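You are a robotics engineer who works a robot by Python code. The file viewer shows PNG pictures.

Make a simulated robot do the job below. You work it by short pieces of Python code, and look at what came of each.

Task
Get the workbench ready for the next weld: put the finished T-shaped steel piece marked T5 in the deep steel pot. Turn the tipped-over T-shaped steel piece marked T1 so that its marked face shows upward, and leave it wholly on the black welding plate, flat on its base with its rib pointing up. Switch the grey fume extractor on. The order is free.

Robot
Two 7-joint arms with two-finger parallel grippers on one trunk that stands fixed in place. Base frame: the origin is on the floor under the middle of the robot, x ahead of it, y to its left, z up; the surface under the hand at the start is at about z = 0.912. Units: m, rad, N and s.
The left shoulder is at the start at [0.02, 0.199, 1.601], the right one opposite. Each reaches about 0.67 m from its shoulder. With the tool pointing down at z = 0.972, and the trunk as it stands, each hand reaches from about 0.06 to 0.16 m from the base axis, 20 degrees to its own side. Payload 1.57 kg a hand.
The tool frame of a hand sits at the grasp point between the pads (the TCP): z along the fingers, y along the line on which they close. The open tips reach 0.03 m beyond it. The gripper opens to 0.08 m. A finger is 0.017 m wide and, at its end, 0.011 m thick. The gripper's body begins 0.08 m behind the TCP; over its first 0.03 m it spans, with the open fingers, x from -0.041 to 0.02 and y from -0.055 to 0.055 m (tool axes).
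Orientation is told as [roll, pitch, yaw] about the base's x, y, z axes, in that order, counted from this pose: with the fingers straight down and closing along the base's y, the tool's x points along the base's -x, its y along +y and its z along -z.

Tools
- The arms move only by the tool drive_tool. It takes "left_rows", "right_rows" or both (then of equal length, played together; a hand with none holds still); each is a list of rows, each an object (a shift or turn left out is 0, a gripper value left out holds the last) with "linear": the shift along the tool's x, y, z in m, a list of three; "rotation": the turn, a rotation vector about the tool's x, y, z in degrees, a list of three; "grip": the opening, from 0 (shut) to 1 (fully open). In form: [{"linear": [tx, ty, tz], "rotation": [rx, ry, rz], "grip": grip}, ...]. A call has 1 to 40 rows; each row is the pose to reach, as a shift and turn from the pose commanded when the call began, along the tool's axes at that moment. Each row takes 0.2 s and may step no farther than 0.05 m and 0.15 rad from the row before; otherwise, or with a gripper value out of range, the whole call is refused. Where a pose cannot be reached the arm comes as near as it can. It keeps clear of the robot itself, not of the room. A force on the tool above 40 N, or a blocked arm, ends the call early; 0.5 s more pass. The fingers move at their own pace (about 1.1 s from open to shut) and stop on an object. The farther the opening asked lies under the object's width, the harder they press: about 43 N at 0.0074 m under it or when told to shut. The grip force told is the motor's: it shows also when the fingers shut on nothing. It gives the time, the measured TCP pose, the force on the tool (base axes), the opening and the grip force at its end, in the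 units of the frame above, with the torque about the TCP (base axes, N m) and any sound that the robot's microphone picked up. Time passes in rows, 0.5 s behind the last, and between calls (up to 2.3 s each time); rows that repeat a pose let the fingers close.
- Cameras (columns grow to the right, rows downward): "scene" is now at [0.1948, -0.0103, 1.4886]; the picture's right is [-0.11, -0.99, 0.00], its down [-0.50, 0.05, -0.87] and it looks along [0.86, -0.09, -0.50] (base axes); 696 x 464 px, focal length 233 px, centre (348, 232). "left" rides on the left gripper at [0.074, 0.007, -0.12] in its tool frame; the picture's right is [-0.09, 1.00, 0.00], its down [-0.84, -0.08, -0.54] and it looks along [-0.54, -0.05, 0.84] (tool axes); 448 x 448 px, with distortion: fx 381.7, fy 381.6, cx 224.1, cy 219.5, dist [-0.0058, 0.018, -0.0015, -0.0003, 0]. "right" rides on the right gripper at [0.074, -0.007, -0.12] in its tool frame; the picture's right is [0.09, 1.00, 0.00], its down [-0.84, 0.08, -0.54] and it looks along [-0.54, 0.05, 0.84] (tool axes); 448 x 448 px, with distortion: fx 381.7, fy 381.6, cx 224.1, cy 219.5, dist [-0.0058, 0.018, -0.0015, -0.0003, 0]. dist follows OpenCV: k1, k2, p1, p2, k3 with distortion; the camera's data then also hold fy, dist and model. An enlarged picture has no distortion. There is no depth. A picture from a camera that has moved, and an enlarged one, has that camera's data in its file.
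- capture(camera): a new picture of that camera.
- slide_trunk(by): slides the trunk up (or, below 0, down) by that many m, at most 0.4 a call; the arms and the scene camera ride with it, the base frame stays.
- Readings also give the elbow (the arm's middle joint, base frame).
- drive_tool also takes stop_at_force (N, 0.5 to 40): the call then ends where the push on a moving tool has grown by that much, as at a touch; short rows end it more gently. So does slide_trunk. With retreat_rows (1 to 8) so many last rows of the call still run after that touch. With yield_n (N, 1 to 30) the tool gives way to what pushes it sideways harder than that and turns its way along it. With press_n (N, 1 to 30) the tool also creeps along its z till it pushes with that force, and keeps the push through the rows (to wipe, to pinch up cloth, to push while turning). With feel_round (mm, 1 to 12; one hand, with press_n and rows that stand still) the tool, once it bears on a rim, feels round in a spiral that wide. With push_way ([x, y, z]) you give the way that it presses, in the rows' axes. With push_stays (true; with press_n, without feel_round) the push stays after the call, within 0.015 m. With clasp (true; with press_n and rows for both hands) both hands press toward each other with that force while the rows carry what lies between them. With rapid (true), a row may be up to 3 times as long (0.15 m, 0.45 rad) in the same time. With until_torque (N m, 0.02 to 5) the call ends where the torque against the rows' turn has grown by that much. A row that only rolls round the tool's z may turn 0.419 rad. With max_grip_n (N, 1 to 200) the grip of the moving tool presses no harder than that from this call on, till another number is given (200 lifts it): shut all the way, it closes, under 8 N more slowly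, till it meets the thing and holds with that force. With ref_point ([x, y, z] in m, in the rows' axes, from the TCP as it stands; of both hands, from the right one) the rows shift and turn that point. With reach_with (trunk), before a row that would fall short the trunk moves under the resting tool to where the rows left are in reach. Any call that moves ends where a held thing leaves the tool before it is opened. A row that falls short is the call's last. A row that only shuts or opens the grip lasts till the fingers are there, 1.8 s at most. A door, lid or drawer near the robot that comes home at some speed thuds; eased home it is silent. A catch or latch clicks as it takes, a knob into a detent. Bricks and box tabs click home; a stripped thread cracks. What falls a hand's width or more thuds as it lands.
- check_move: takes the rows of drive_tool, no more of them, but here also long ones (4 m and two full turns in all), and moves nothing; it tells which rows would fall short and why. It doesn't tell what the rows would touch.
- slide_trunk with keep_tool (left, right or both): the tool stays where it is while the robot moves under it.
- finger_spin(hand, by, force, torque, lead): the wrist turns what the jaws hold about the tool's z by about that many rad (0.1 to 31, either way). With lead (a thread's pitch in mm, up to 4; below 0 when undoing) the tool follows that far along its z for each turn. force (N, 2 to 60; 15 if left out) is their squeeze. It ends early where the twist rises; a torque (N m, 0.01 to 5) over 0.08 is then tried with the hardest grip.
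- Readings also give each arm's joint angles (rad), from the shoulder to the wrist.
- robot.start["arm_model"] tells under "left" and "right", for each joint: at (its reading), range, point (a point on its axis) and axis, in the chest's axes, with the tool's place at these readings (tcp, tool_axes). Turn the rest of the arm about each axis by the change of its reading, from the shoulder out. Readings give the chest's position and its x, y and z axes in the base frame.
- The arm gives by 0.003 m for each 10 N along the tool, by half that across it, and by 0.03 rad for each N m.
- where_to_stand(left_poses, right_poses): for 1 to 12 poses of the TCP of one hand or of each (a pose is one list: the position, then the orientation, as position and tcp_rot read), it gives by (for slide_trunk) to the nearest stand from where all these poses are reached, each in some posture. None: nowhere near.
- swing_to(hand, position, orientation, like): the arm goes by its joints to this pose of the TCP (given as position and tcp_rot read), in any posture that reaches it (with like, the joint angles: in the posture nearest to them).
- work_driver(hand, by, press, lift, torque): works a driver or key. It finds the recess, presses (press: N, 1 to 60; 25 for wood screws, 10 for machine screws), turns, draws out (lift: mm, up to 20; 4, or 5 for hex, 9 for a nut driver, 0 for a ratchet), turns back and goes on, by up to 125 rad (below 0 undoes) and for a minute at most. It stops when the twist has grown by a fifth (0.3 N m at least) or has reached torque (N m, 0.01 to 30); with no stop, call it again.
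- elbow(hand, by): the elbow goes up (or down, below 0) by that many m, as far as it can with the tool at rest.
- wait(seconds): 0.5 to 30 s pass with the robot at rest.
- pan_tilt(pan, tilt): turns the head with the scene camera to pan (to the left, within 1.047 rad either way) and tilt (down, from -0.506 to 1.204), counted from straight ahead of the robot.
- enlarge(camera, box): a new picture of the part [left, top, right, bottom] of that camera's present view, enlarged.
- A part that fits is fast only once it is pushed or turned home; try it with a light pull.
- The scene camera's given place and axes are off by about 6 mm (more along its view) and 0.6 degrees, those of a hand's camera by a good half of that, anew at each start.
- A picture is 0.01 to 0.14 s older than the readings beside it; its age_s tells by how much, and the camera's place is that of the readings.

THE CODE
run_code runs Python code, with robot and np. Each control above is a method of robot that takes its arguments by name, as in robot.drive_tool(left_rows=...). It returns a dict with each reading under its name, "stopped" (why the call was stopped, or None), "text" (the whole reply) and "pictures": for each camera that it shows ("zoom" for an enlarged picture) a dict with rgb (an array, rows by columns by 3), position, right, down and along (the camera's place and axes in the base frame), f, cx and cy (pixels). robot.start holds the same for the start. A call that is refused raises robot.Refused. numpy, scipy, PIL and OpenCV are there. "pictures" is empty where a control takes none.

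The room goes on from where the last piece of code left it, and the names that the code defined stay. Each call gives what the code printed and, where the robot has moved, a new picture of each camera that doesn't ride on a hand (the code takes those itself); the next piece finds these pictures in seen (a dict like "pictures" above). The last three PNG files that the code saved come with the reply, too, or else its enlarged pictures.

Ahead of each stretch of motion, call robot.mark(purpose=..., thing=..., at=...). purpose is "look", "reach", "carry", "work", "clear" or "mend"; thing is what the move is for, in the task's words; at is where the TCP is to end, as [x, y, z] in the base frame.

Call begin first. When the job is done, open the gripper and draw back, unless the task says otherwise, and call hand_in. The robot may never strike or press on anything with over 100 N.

Request:
begin()

```text
The code runs in /workdir/runs/start0.
time: 0.0
left_position: [0.2407, -0.0195, 1.3098]
left_tcp_rot: [-0.001, -0.001, -0.001]
left_contact_force: [0.4, -0.2, -0.1]
left_moment: [-0.01, 0.0, 0.0]
left_gripper_width: 0.08
left_grip_force: 0.0
left_joint angles: [0.805, 0.04, -1.176, 1.838, 0.843, -2.011, 1.466]
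left_elbow: [0.203, 0.1818, 1.4427]
right_position: [0.2877, -0.322, 1.2974]
right_tcp_rot: [0.002, 0.0, 0.0]
right_contact_force: [0.1, 0.7, 0.1]
right_moment: [0.0, -0.01, 0.01]
right_gripper_width: 0.08
right_grip_force: 0.0
right_joint angles: [0.403, 1.154, -0.538, 1.911, 1.178, -1.609, 0.525]
right_elbow: [0.0815, -0.4151, 1.5101]
trunk travel left (down, up): [-0.976, 0.264]
chest position: [-0.0003, 0.0007, 1.6011]
chest axes: [[1.0, -0.0004, 0.0], [0.0004, 1.0, 0.0], [0.0, 0.0, 1.0]]
head pan, tilt: [-0.106, 0.524]
at 0 s; pictures: scene
```

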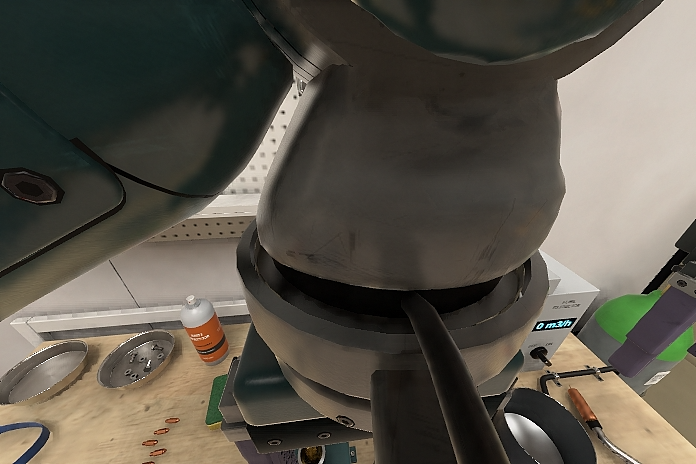

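```python
from PIL import Image
import json
def save(p,name): Image.fromarray(np.asarray(p['rgb']).astype(np.uint8)).save(name)
print(robot.start.keys())
print(robot.start['arm_model'])
L=robot.capture(camera='left'); R=robot.capture(camera='right')
print(L['text'])
pl=L['pictures']['left']; pr=R['pictures']['right']
for p in (pl,pr): print({k:v for k,v in p.items() if k!='rgb'})
Image.fromarray(pl['rgb']).resize((896,896),Image.LANCZOS).save('l.png'); Image.fromarray(pr['rgb']).resize((896,896),Image.LANCZOS).save('r.png')
```

```text
dict_keys(['stopped', 'text', 'time', 'left_position', 'left_tcp_rot', 'left_contact_force', 'left_moment', 'left_gripper_width', 'left_grip_force', 'left_joint angles', 'left_elbow', 'right_position', 'right_tcp_rot', 'right_contact_force', 'right_moment', 'right_gripper_width', 'right_grip_force', 'right_joint angles', 'right_elbow', 'trunk travel left (down, up)', 'chest position', 'chest axes', 'head pan, tilt', 'pictures', 'arm_model'])
{'left': {'at': [0.80372, 0.03997, -1.17618, 1.83766, 0.84264, -2.0101, 1.46677], 'range': [[-1.15192, 2.96706], [-0.40143, 2.56563], [-2.56563, 2.56563], [0.03491, 2.51327], [-2.86234, 2.86234], [-2.00713, 2.00713], [-3.00197, 3.00197]], 'point': [[0.02, 0.1378, 0.0], [0.02, 0.1989, 0.0], [0.0716, 0.2018, -0.0498], [0.1998, 0.1843, -0.1593], [0.2266, 0.1154, -0.145], [0.2406, -0.0198, -0.0812], [0.2405, -0.0198, -0.1362]], 'axis': [[0.0, -1.0, 0.0], [0.694, 0.0, 0.72], [-0.7194, -0.04, 0.6935], [-0.6296, -0.3842, -0.6753], [-0.0933, 0.9003, -0.4252], [-0.9947, -0.1028, 0.0004], [0.0004, 0.0, 1.0]], 'slides': [False, False, False, False, False, False, False], 'tcp': [0.2405, -0.0198, -0.2912], 'tool_axes': [[-1.0, 0.001, 0.0004], [0.001, 1.0, 0.0], [-0.0004, 0.0, -1.0]]}, 'right': {'at': [0.40335, 1.15349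, -0.53686, 1.91183, 1.17757, -1.60884, 0.52465], 'range': [[-1.15192, 2.96706], [-0.40143, 2.56563], [-2.56563, 2.56563], [0.03491, 2.51327], [-2.86234, 2.86234], [-2.00713, 2.00713], [-3.00197, 3.00197]], 'point': [[0.02, -0.1378, 0.0], [0.02, -0.1989, 0.0], [0.0314, -0.2645, -0.0268], [0.0836, -0.4122, -0.0916], [0.1571, -0.3975, -0.099], [0.2869, -0.3223, -0.0934], [0.2869, -0.3223, -0.1484]], 'axis': [[0.0, -1.0, 0.0], [-0.9197, 0.0, -0.3925], [0.1591, -0.9142, -0.3728], [0.162, -0.3483, 0.9233], [0.8646, 0.5011, 0.0373], [0.5014, -0.8652, 0.0006], [-0.0003, -0.0008, -1.0]], 'slides': [False, False, False, False, False, False, False], 'tcp': [0.2869, -0.3225, -0.3034], 'tool_axes': [[-1.0, -0.0006, 0.0003], [-0.0006, 1.0, -0.0008], [-0.0003, -0.0008, -1.0]]}}
taken
{'position': array([ 0.1694, -0.0112,  1.4298]), 'right': array([ 9.320e-02,  9.956e-01, -1.000e-04]), 'down': array([ 0.8373, -0.0784,  0.5409]), 'along': array([ 0.5386, -0.0506, -0.841 ]), 'f': 381.7, 'cx': 224.1, 'cy': 219.5, 'fy': 381.6, 'dist': array([-0.0058,  0.018 , -0.0015, -0.0003,  0.    ]), 'model': 'radial', 'age_s': 0.015}
{'position': array([ 0.2143, -0.3282,  1.4181]), 'right': array([-9.290e-02,  9.956e-01,  2.000e-04]), 'down': array([0.8369, 0.078 , 0.5418]), 'along': array([ 0.5395,  0.0504, -0.8405]), 'f': 381.7, 'cx': 224.1, 'cy': 219.5, 'fy': 381.6, 'dist': array([-0.0058,  0.018 , -0.0015, -0.0003,  0.    ]), 'model': 'radial', 'age_s': 0.023}
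at 0 s; pictures: l.png, r.png
```

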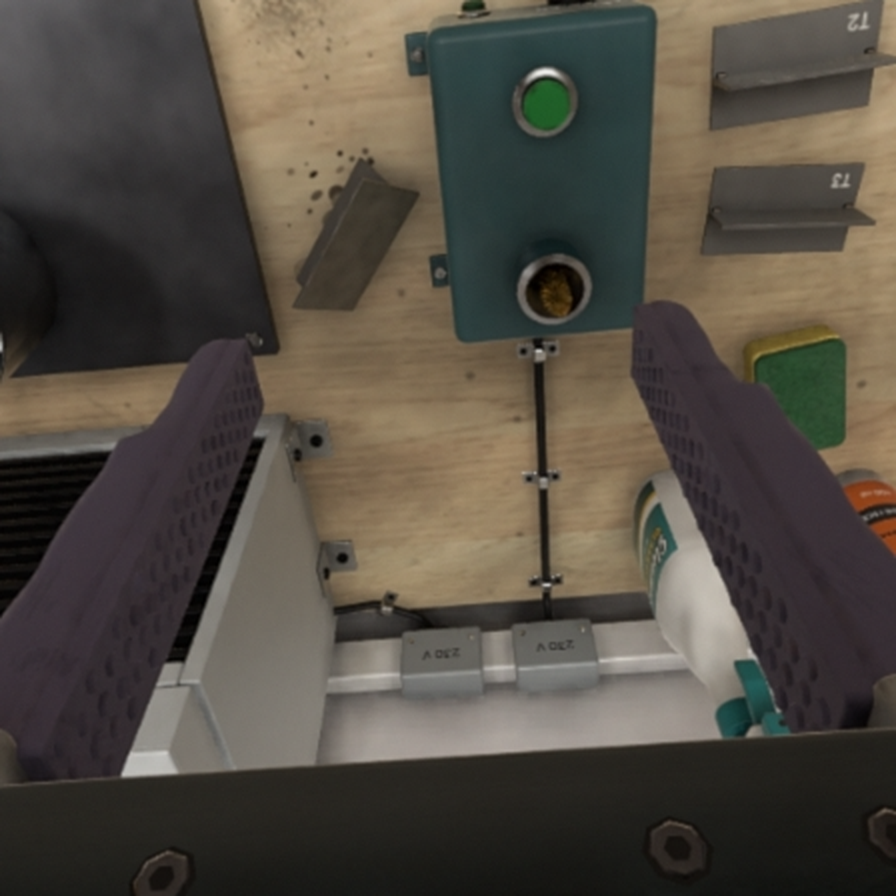

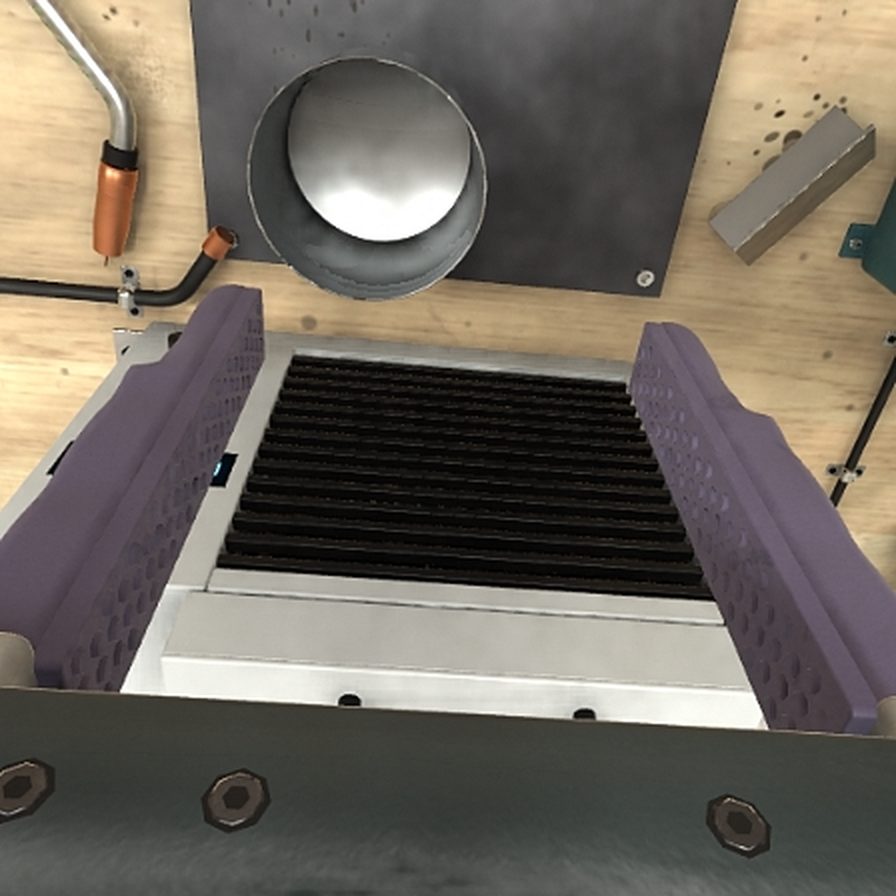

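```python
import cv2
from scipy.spatial.transform import Rotation as Rot
def ray(p,u,v):
    fx=p['f']; fy=p.get('fy',fx)
    if 'dist' in p and p['dist'] is not None:
        K=np.array([[fx,0,p['cx']],[0,fy,p['cy']],[0,0,1.]])
        x,y=cv2.undistortPoints(np.array([[[u,v]]],float),K,np.array(p['dist'],float))[0,0]
    else: x,y=(u-p['cx'])/fx,(v-p['cy'])/fy
    d=np.array(p['along'])+x*np.array(p['right'])+y*np.array(p['down'])
    return np.array(p['position']),d/np.linalg.norm(d)
def onz(p,u,v,z=0.912):
    o,d=ray(p,u,v); return o+d*(z-o[2])/d[2]
def proj(p,X):
    X=np.atleast_2d(X)-np.array(p['position'])
    c=np.stack([X@np.array(p['right']),X@np.array(p['down']),X@np.array(p['along'])],1)
    fx=p['f']; fy=p.get('fy',fx)
    K=np.array([[fx,0,p['cx']],[0,fy,p['cy']],[0,0,1.]])
    dist=np.array(p['dist'],float) if p.get('dist') is not None else np.zeros(5)
    return cv2.projectPoints(c,np.zeros(3),np.zeros(3),K,dist)[0][:,0]
def tri(*obs):
    A=np.zeros((3,3));b=np.zeros(3);rs=[]
    for p,u,v in obs:
        o,d=ray(p,u,v);M=np.eye(3)-np.outer(d,d);A+=M;b+=M@o;rs.append((o,M))
    X=np.linalg.solve(A,b)
    return X,[round(float(np.linalg.norm(M@(X-o))),4) for o,M in rs]
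np.set_printoptions(precision=4,suppress=True)
pl0,pr0=pl,pr
print('plate screw',tri((pl,254/2,341/2),(pr,645/2,278/2)))
for n,(u,v) in dict(T2=(790,75),T3=(780,215),T1=(350,240),box=(545,100)).items(): print(n,onz(pl,u/2,v/2))
print('pot',onz(pr,380/2,150/2))
robot.mark(purpose='look',thing='workbench',at=[0.2407,-0.0195,1.3098])
r=robot.pan_tilt(pan=0.0,tilt=1.1)
print(r['text'])
```

```text
plate screw (array([ 0.3944, -0.1758,  0.9199]), [0.003, 0.003])
T2 [0.2553 0.1923 0.912 ]
T3 [0.3423 0.1986 0.912 ]
T1 [ 0.3321 -0.0946  0.912 ]
box [0.2552 0.0417 0.912 ]
pot [ 0.3263 -0.3611  0.912 ]
time: 1.0
left_position: [0.2407, -0.0194, 1.3098]
left_tcp_rot: [-0.001, -0.001, -0.001]
left_contact_force: [-0.2, 0.1, -0.2]
left_moment: [-0.02, 0.03, -0.03]
left_gripper_width: 0.08
left_grip_force: 0.1
left_joint angles: [0.805, 0.04, -1.176, 1.838, 0.843, -2.011, 1.466]
left_elbow: [0.203, 0.1818, 1.4427]
right_position: [0.2879, -0.3219, 1.2974]
right_tcp_rot: [0.002, 0.0, 0.0]
right_contact_force: [0.1, 0.2, -0.1]
right_moment: [-0.01, 0.01, -0.01]
right_gripper_width: 0.08
right_grip_force: 0.1
right_joint angles: [0.403, 1.154, -0.538, 1.911, 1.178, -1.609, 0.525]
right_elbow: [0.0862, -0.4126, 1.5104]
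trunk travel left (down, up): [-0.976, 0.264]
chest position: [-0.0003, 0.0007, 1.6011]
chest axes: [[1.0, 0.0, 0.0], [0.0, 1.0, 0.0], [0.0, 0.0, 1.0]]
head pan, tilt: [-0.099, 0.553]
cut short: leg 1
at 1 s; pictures: scene
```

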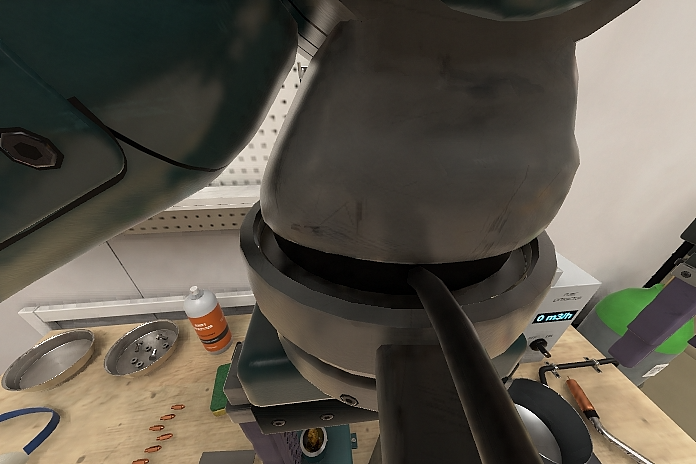

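```python
R0=np.diag([-1.,1,-1])
def rpy2R(rpy): return Rot.from_euler('xyz',rpy).as_matrix()@R0
def R2rpy(R): return Rot.from_matrix(R@R0.T).as_euler('xyz')
S={'last':r}
def pose(h):
    s=S['last']; return np.array(s[h+'_position'],float),rpy2R(s[h+'_tcp_rot'])
def brief(r,hs=('left','right')):
    print('t',r.get('time'),'stopped',r.get('stopped'))
    for h in hs: print(h,r[h+'_position'],r[h+'_tcp_rot'],'F',r[h+'_contact_force'],'M',r[h+'_moment'],'w',r[h+'_gripper_width'],'gf',r[h+'_grip_force'],'q',r[h+'_joint angles'],'el',r[h+'_elbow'])
    known=('time','left_','right_','chest axes','trunk travel')
    print([l for l in r['text'].split('\n') if not l.startswith(known)])
def path(h,wps,step=0.035,astep=0.12,start=None,smooth=True):
    """wps: list of (pos,R or None,grip or None) -> dense list of absolute poses"""
    p,Rm=start if start is not None else pose(h); out=[]
    for w in wps:
        q=np.array(w[0],float); Q=w[1] if len(w)>1 and w[1] is not None else Rm; g=w[2] if len(w)>2 else None
        st=w[3] if len(w)>3 else step
        rv=Rot.from_matrix(Q@Rm.T).as_rotvec()
        n=max(1,int(np.ceil(np.linalg.norm(q-p)/st)),int(np.ceil(np.linalg.norm(rv)/astep)))
        for i in range(1,n+1):
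            t=i/n; out.append((p+(q-p)*t,Rot.from_rotvec(rv*t).as_matrix()@Rm,g))
        p,Rm=q,Q
    return out
def rows(h,ps):
    p0,Ra=pose(h); out=[]
    for p,Rm,g in ps:
        d={'linear':(Ra.T@(p-p0)).tolist(),'rotation':np.degrees(Rot.from_matrix(Ra.T@Rm).as_rotvec()).tolist()}
        if g is not None: d['grip']=float(g)
        out.append(d)
    return out
def chk(h,wps,**k):
    rw=rows(h,path(h,wps,**k)); c=robot.check_move(**{h+'_rows':rw}); print(len(rw),'rows:',c['text']); return c
def go(h,wps,step=0.035,astep=0.12,**k):
    rw=rows(h,path(h,wps,step,astep)); r=robot.drive_tool(**{h+'_rows':rw},**k); S['last']=r; brief(r,(h,)); return r
def cap(c,name=None,s=2,rot=False):
    p=robot.capture(camera=c)['pictures'][c]
    if name:
        im=Image.fromarray(p['rgb']); im=im.resize((im.width*s,im.height*s),Image.LANCZOS); im.save(name)
    return p
def zoom(c,box,name=None):
    p=robot.enlarge(camera=c,box=[int(b) for b in box])['pictures']['zoom']
    if name: save(p,name)
    return p
w=[([0.25,0.33,1.27],R0)]
c=chk('left',w)
```

```text
11 rows: every row is in reach
at 1 s; pictures: scene
```

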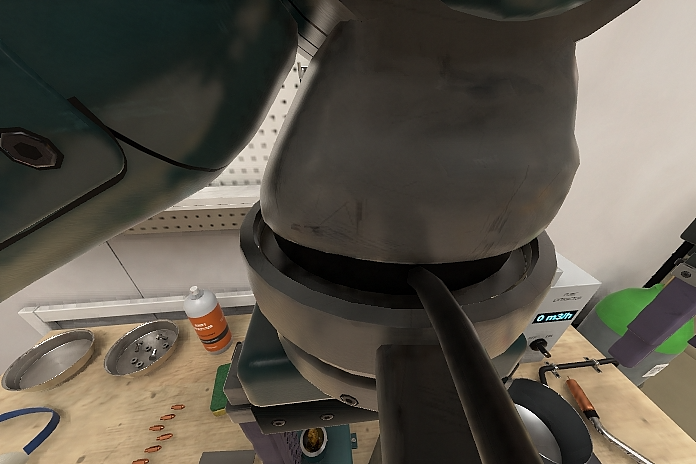

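```python
robot.mark(purpose='look',thing='T-shaped steel piece marked T5',at=[0.22,0.27,1.27])
r=go('left',[([0.22,0.27,1.27],R0)])
r=robot.pan_tilt(pan=0.0,tilt=1.1); S['last']=r; brief(r)
pl1=cap('left','l.png')
ps1=cap('scene','s.png')
```

```text
t 1.8 stopped None
left [0.2365, 0.042, 1.3008] [-0.003, -0.001, -0.003] F [0.9, -0.3, -0.6] M [0.04, 0.02, 0.01] w 0.08 gf 0.2 q [0.859, 0.339, -1.255, 2.065, 0.976, -1.89, 1.517] el [0.2015, 0.2547, 1.4536]
["left hand out of reach, approached as far as the arm can: row 3 (row 3: the arm would meet the robot's body; short by 0.035 m and 0.0 rad)", "left joints allow a turn about the tool's z of: [4.712, -0.349]", 'chest position: [-0.0003, 0.0007, 1.6014]', 'head pan, tilt: [-0.099, 0.553]']
t 3.0 stopped None
left [0.2366, 0.0415, 1.3007] [0.0, -0.001, -0.001] F [0.6, 0.4, -0.3] M [0.01, 0.01, 0.0] w 0.08 gf 0.0 q [0.859, 0.333, -1.255, 2.059, 0.977, -1.894, 1.515] el [0.2015, 0.2547, 1.4573]
right [0.2878, -0.3219, 1.2974] [0.002, 0.0, 0.0] F [0.0, 1.3, -0.4] M [-0.02, 0.0, -0.01] w 0.08 gf 0.2 q [0.401, 1.154, -0.538, 1.911, 1.178, -1.607, 0.525] el [0.0842, -0.4097, 1.5092]
['chest position: [-0.0003, 0.0007, 1.6014]', 'head pan, tilt: [-0.052, 0.813]', 'cut short: leg 1']
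at 3 s; pictures: scene, l.png, s.png
```

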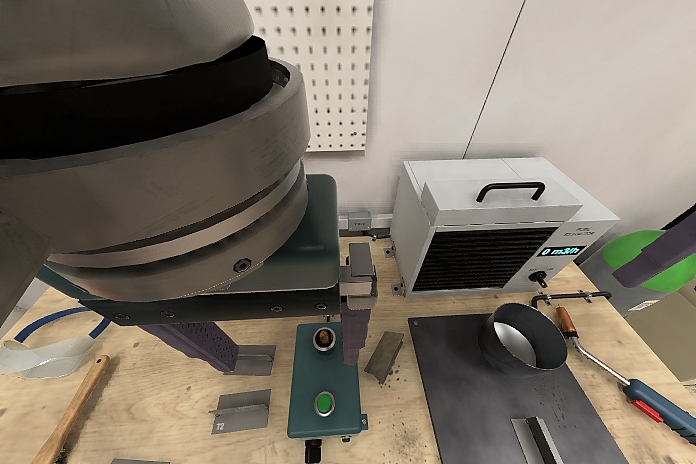

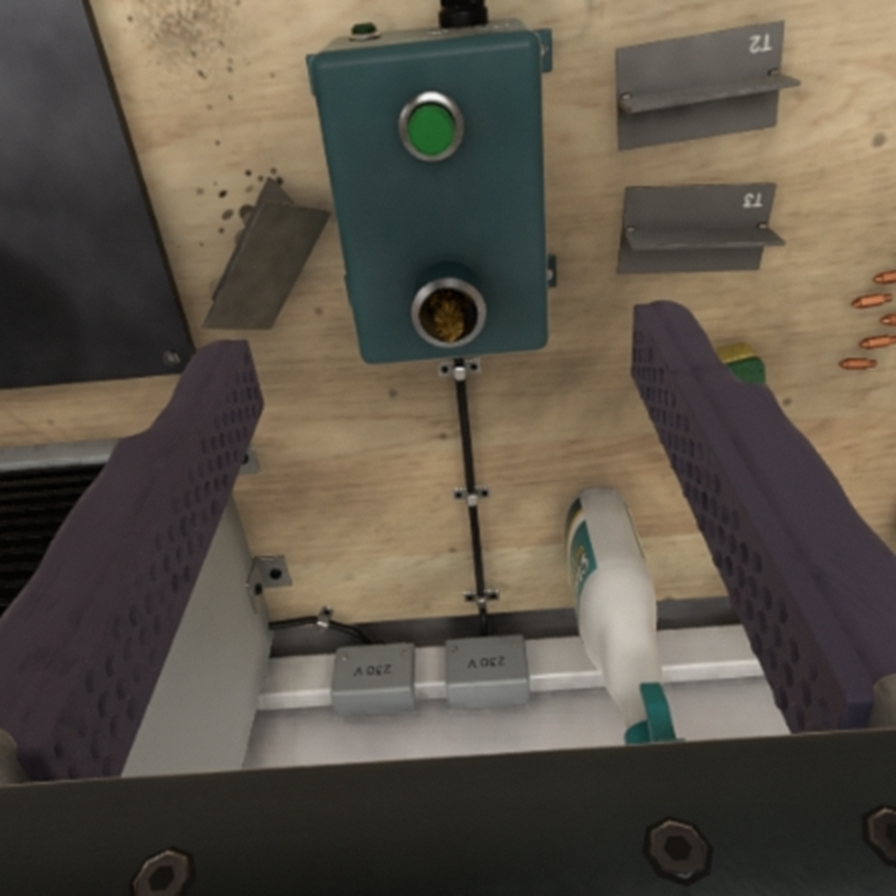

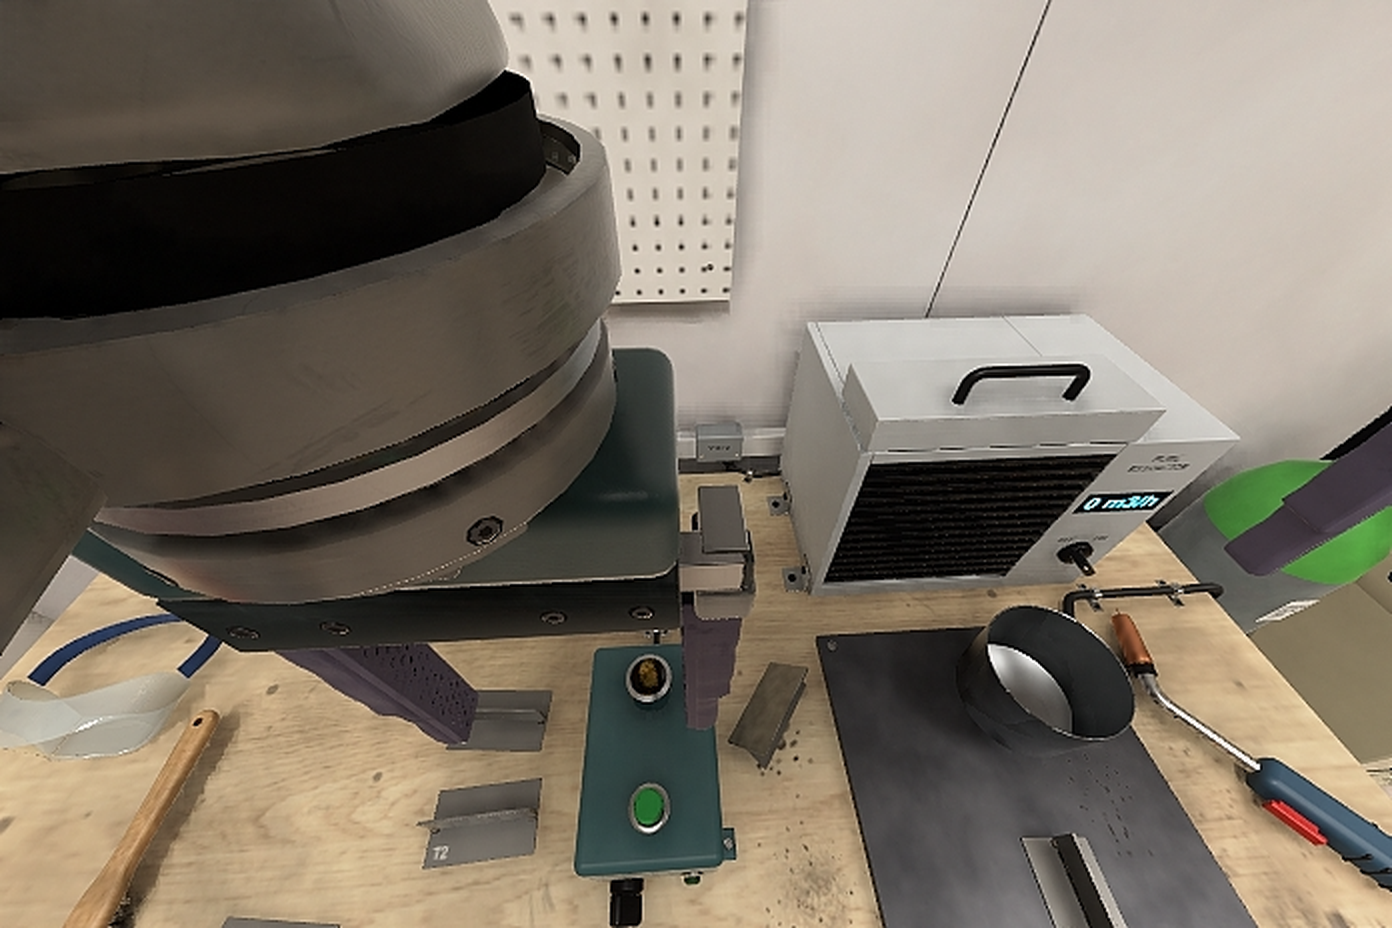

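```python
for t in ([0.25,0.33,1.27],[0.28,0.25,1.25],[0.28,0.22,1.22],[0.26,0.25,1.22]):
    print(t); chk('left',[(t,R0)])
zs1=zoom('scene',[490,215,610,305],'z1.png')
zt1=zoom('scene',[345,318,425,398],'z2.png')
print({k:v for k,v in zs1.items() if k!='rgb'},zs1['rgb'].shape)
```

```text
[0.25, 0.33, 1.27]
9 rows: every row is in reach
[0.28, 0.25, 1.25]
7 rows: every row is in reach
[0.28, 0.22, 1.22]
6 rows: every row is in reach
[0.26, 0.25, 1.22]
7 rows: every row is in reach
{'position': array([ 0.1838, -0.0044,  1.4629]), 'right': array([-0.052 , -0.9986,  0.    ]), 'down': array([-0.7253,  0.0378, -0.6874]), 'along': array([ 0.6865, -0.0357, -0.7263]), 'f': 1202.5, 'cx': -693.4, 'cy': 87.6, 'age_s': 0.02} (464, 696, 3)
at 3 s; pictures: scene, z1.png, z2.png
```

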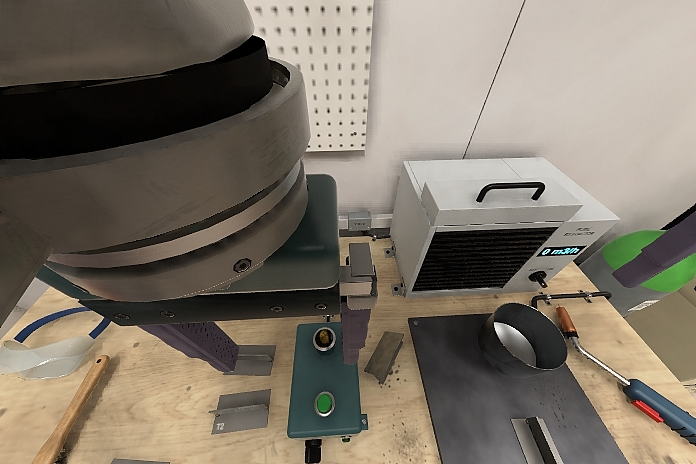

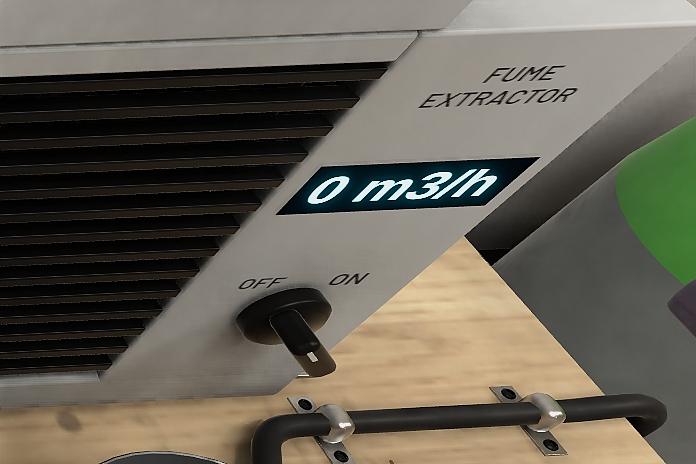

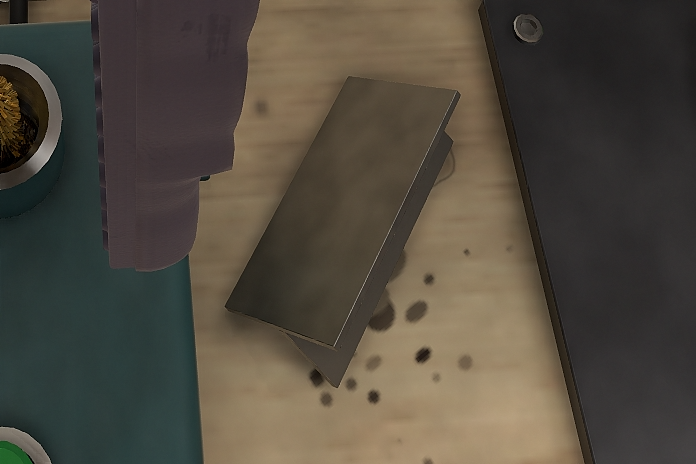

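```python
robot.mark(purpose='look',thing='T-shaped steel piece marked T5',at=[0.25,0.33,1.27])
r=go('left',[([0.25,0.33,1.27],R0)])
r=robot.pan_tilt(pan=-0.1,tilt=1.2); S['last']=r; brief(r)
pl2=cap('left','l.png')
ps2=cap('scene','s.png')
```

```text
t 5.3 stopped None
left [0.2493, 0.3316, 1.2728] [-0.001, 0.001, -0.001] F [0.4, -0.3, -0.2] M [0.0, 0.03, 0.0] w 0.08 gf 0.1 q [0.775, 1.421, -1.222, 2.014, 1.272, -1.227, 0.623] el [0.0698, 0.4345, 1.5627]
["left joints allow a turn about the tool's z of: [3.491, -2.269]", 'chest position: [-0.0003, 0.0007, 1.6009]', 'head pan, tilt: [-0.052, 0.813]']
t 6.5 stopped None
left [0.2494, 0.3311, 1.2729] [0.0, -0.001, -0.001] F [0.7, 0.1, -0.3] M [-0.01, 0.01, 0.05] w 0.08 gf 0.0 q [0.777, 1.419, -1.222, 2.016, 1.269, -1.229, 0.628] el [0.0698, 0.4345, 1.5627]
right [0.2877, -0.322, 1.2974] [0.002, 0.0, 0.0] F [-0.4, 0.3, 0.2] M [-0.01, 0.03, 0.02] w 0.08 gf 0.1 q [0.403, 1.154, -0.536, 1.913, 1.178, -1.609, 0.525] el [0.0842, -0.4097, 1.5092]
['chest position: [-0.0003, 0.0007, 1.6009]', 'head pan, tilt: [-0.099, 1.201]']
at 7 s; pictures: scene, l.png, s.png
```

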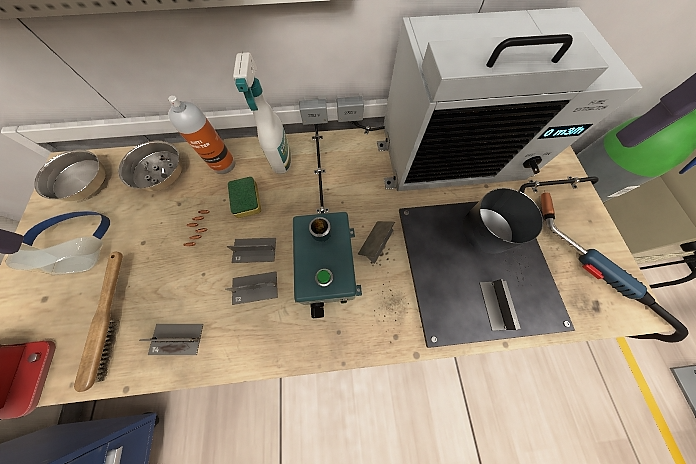

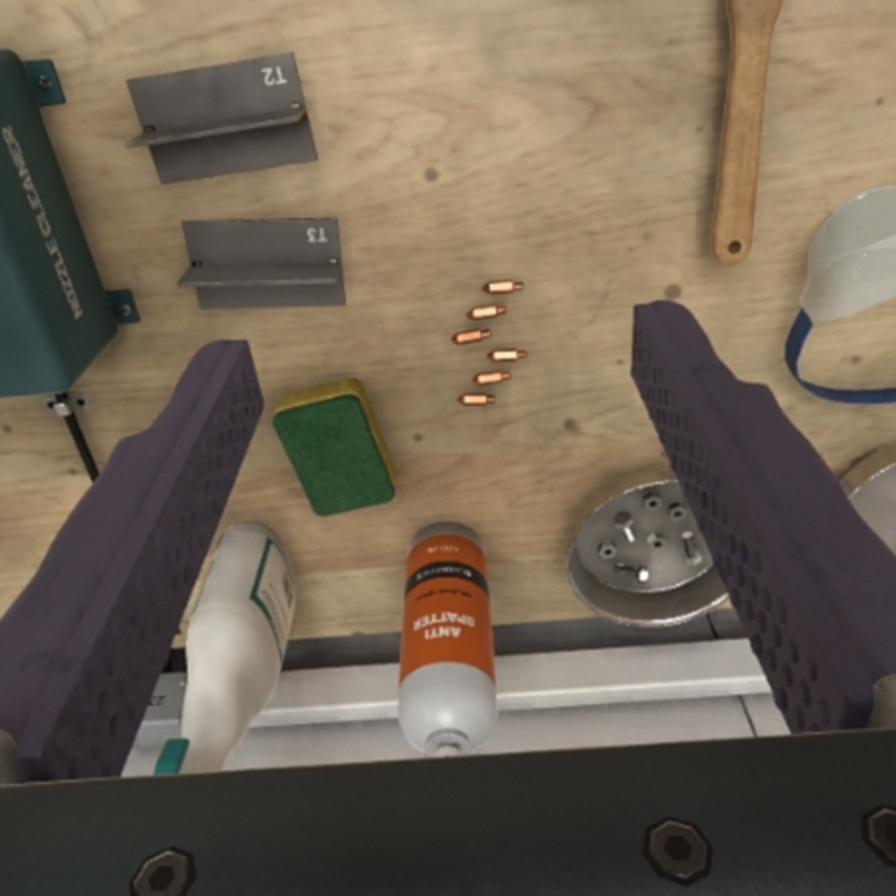

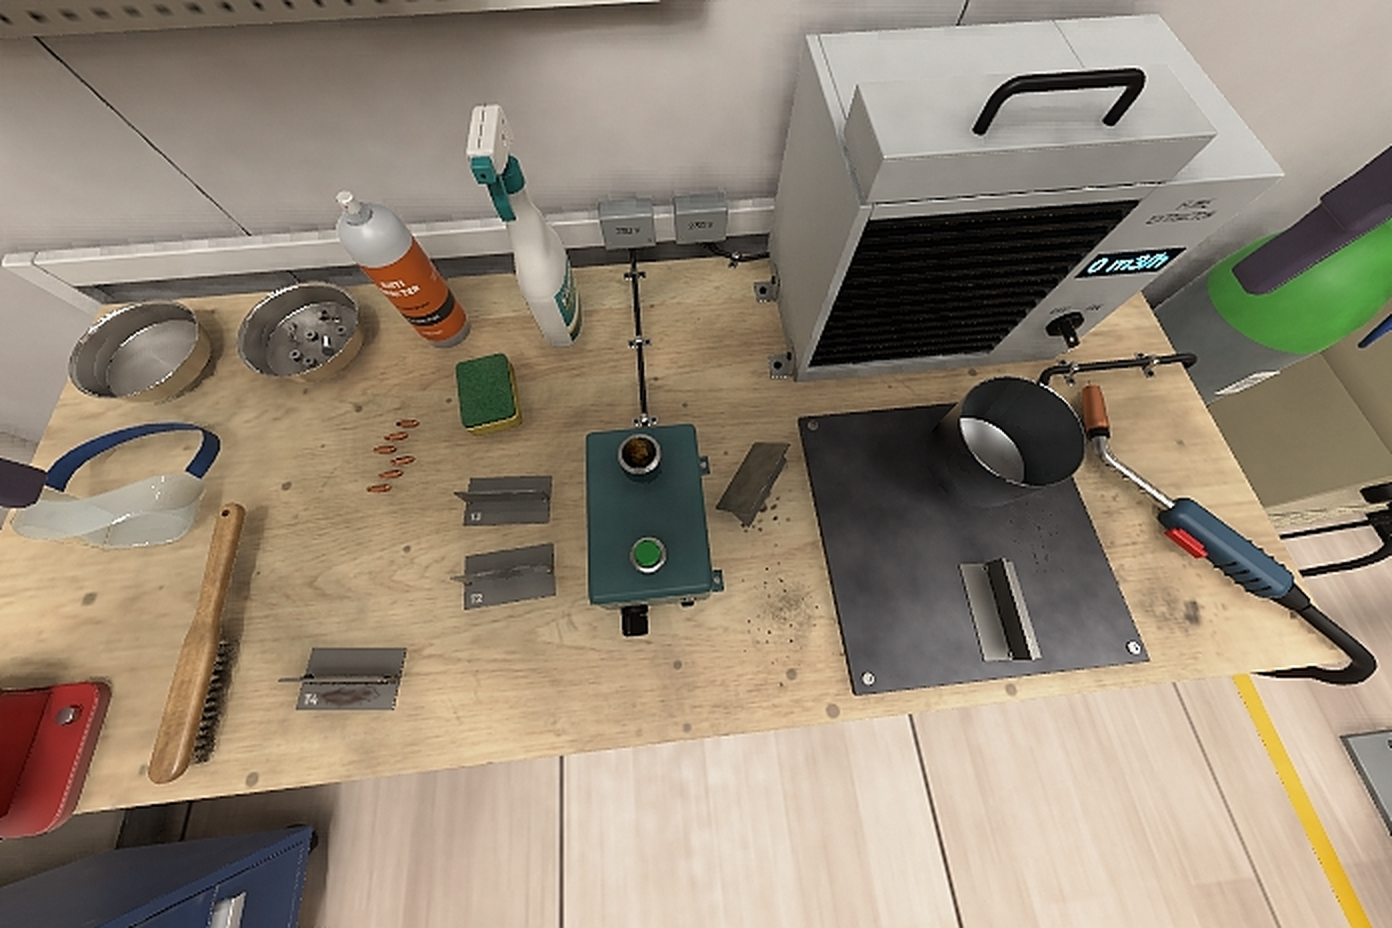

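```python
def zoom2(c,box,name,s=2,gamma=1.0):
    p=zoom(c,box); a=(255*(p['rgb']/255.)**gamma).astype(np.uint8); im=Image.fromarray(a); im.resize((im.width*s,im.height*s),Image.LANCZOS).save(name); return p
z5=zoom2('scene',[445,268,559,344],'z1.png',gamma=0.7)
zt2=zoom2('scene',[320,204,434,280],'z2.png',gamma=0.7)
zp=zoom2('scene',[440,140,620,260],'z3.png',gamma=0.7)
print({k:v for k,v in z5.items() if k!='rgb'})
```

```text
{'position': array([ 0.1576, -0.0058,  1.4345]), 'right': array([-0.0997, -0.995 ,  0.    ]), 'down': array([-0.9277,  0.093 , -0.3617]), 'along': array([ 0.3599, -0.0361, -0.9323]), 'f': 1424.0, 'cx': -592.2, 'cy': -219.8, 'age_s': 0.027}
at 7 s; pictures: z1.png, z2.png, z3.png
```

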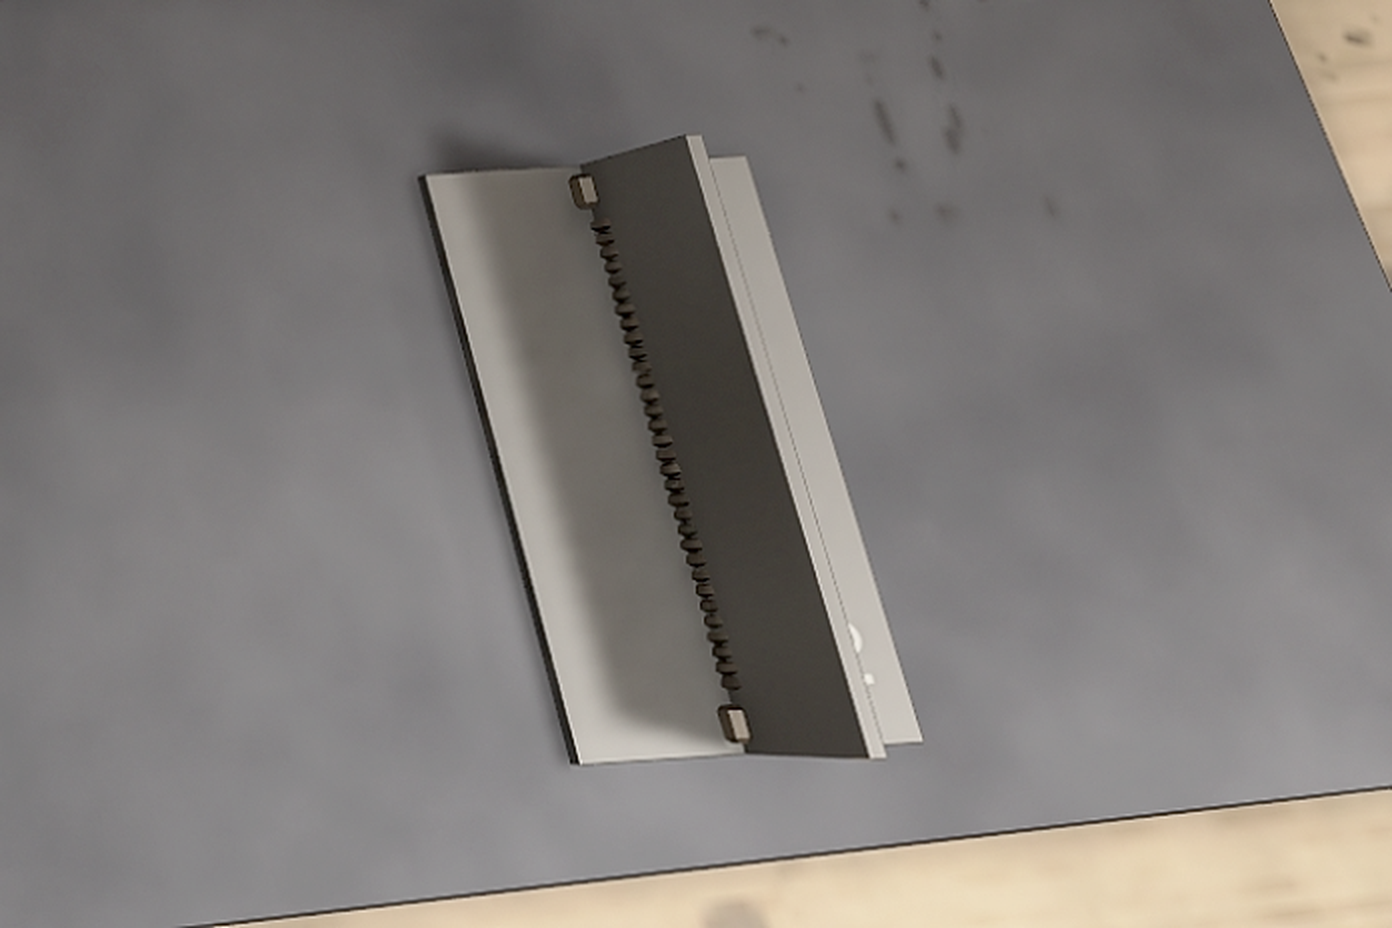

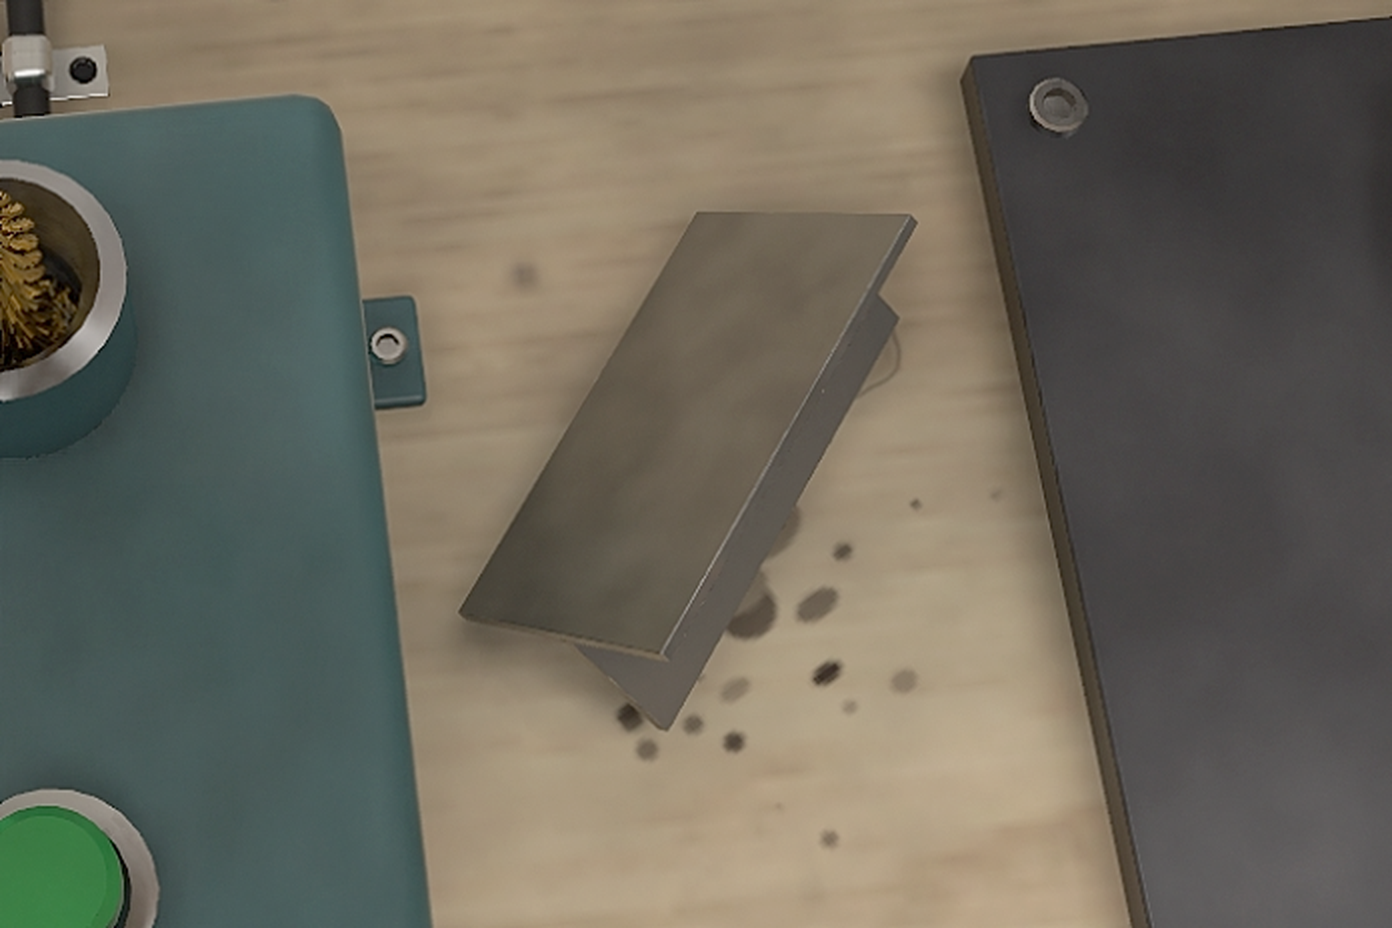

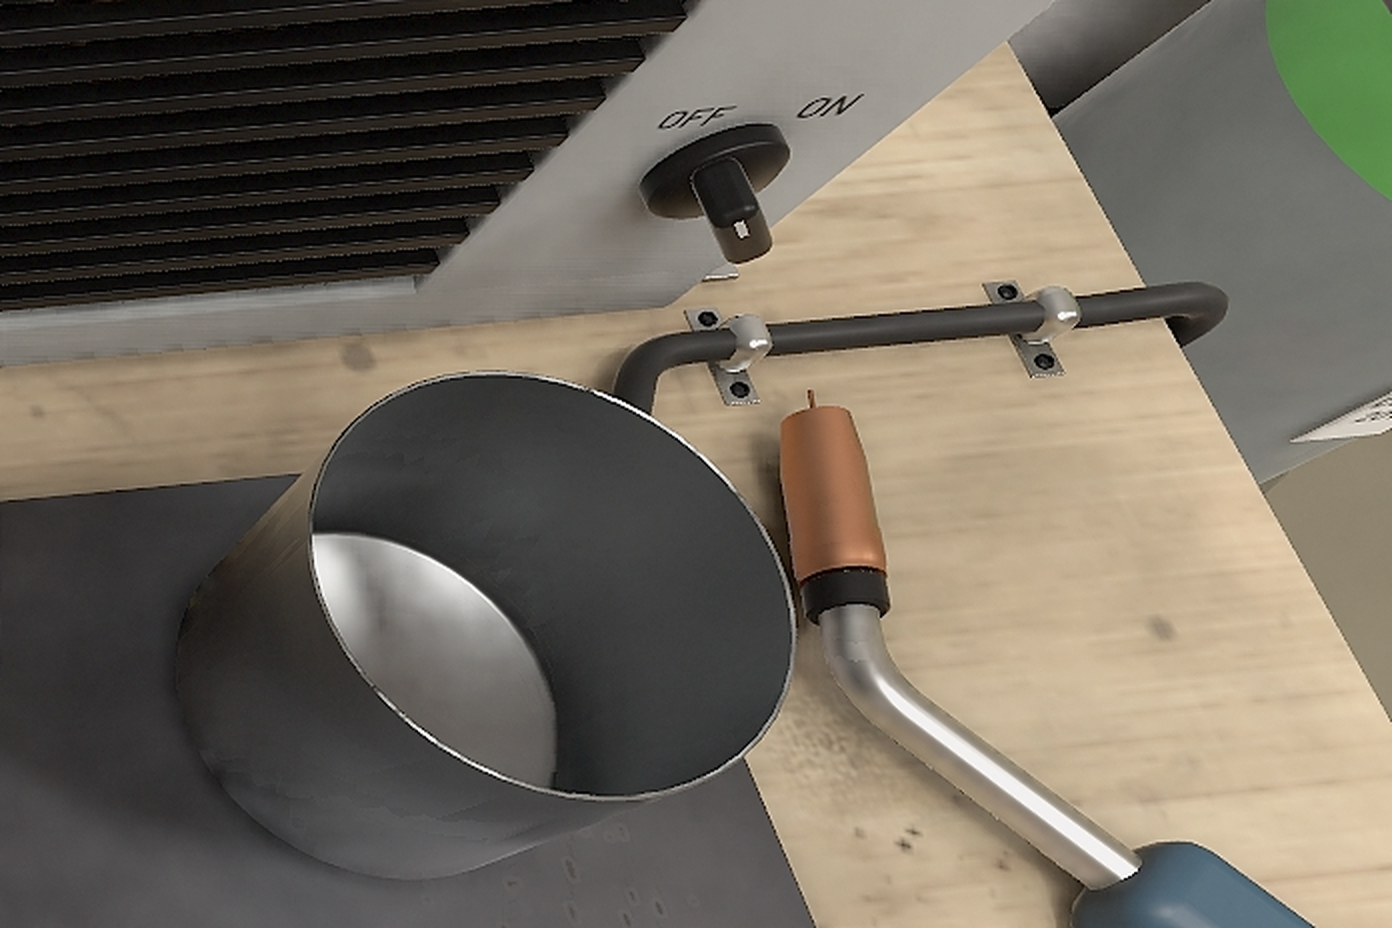

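```python
pr2=cap('right')
zr1=zoom2('right',[310,20,448,158],'z1.png',gamma=0.9)
zr2=zoom2('right',[30,0,260,230],'z2.png',gamma=0.9)
zl1=zoom2('left',[0,10,190,200],'z3.png',gamma=0.8)
print(zr1['rgb'].shape)
```

```text
(448, 448, 3)
at 7 s; pictures: z1.png, z2.png, z3.png
```

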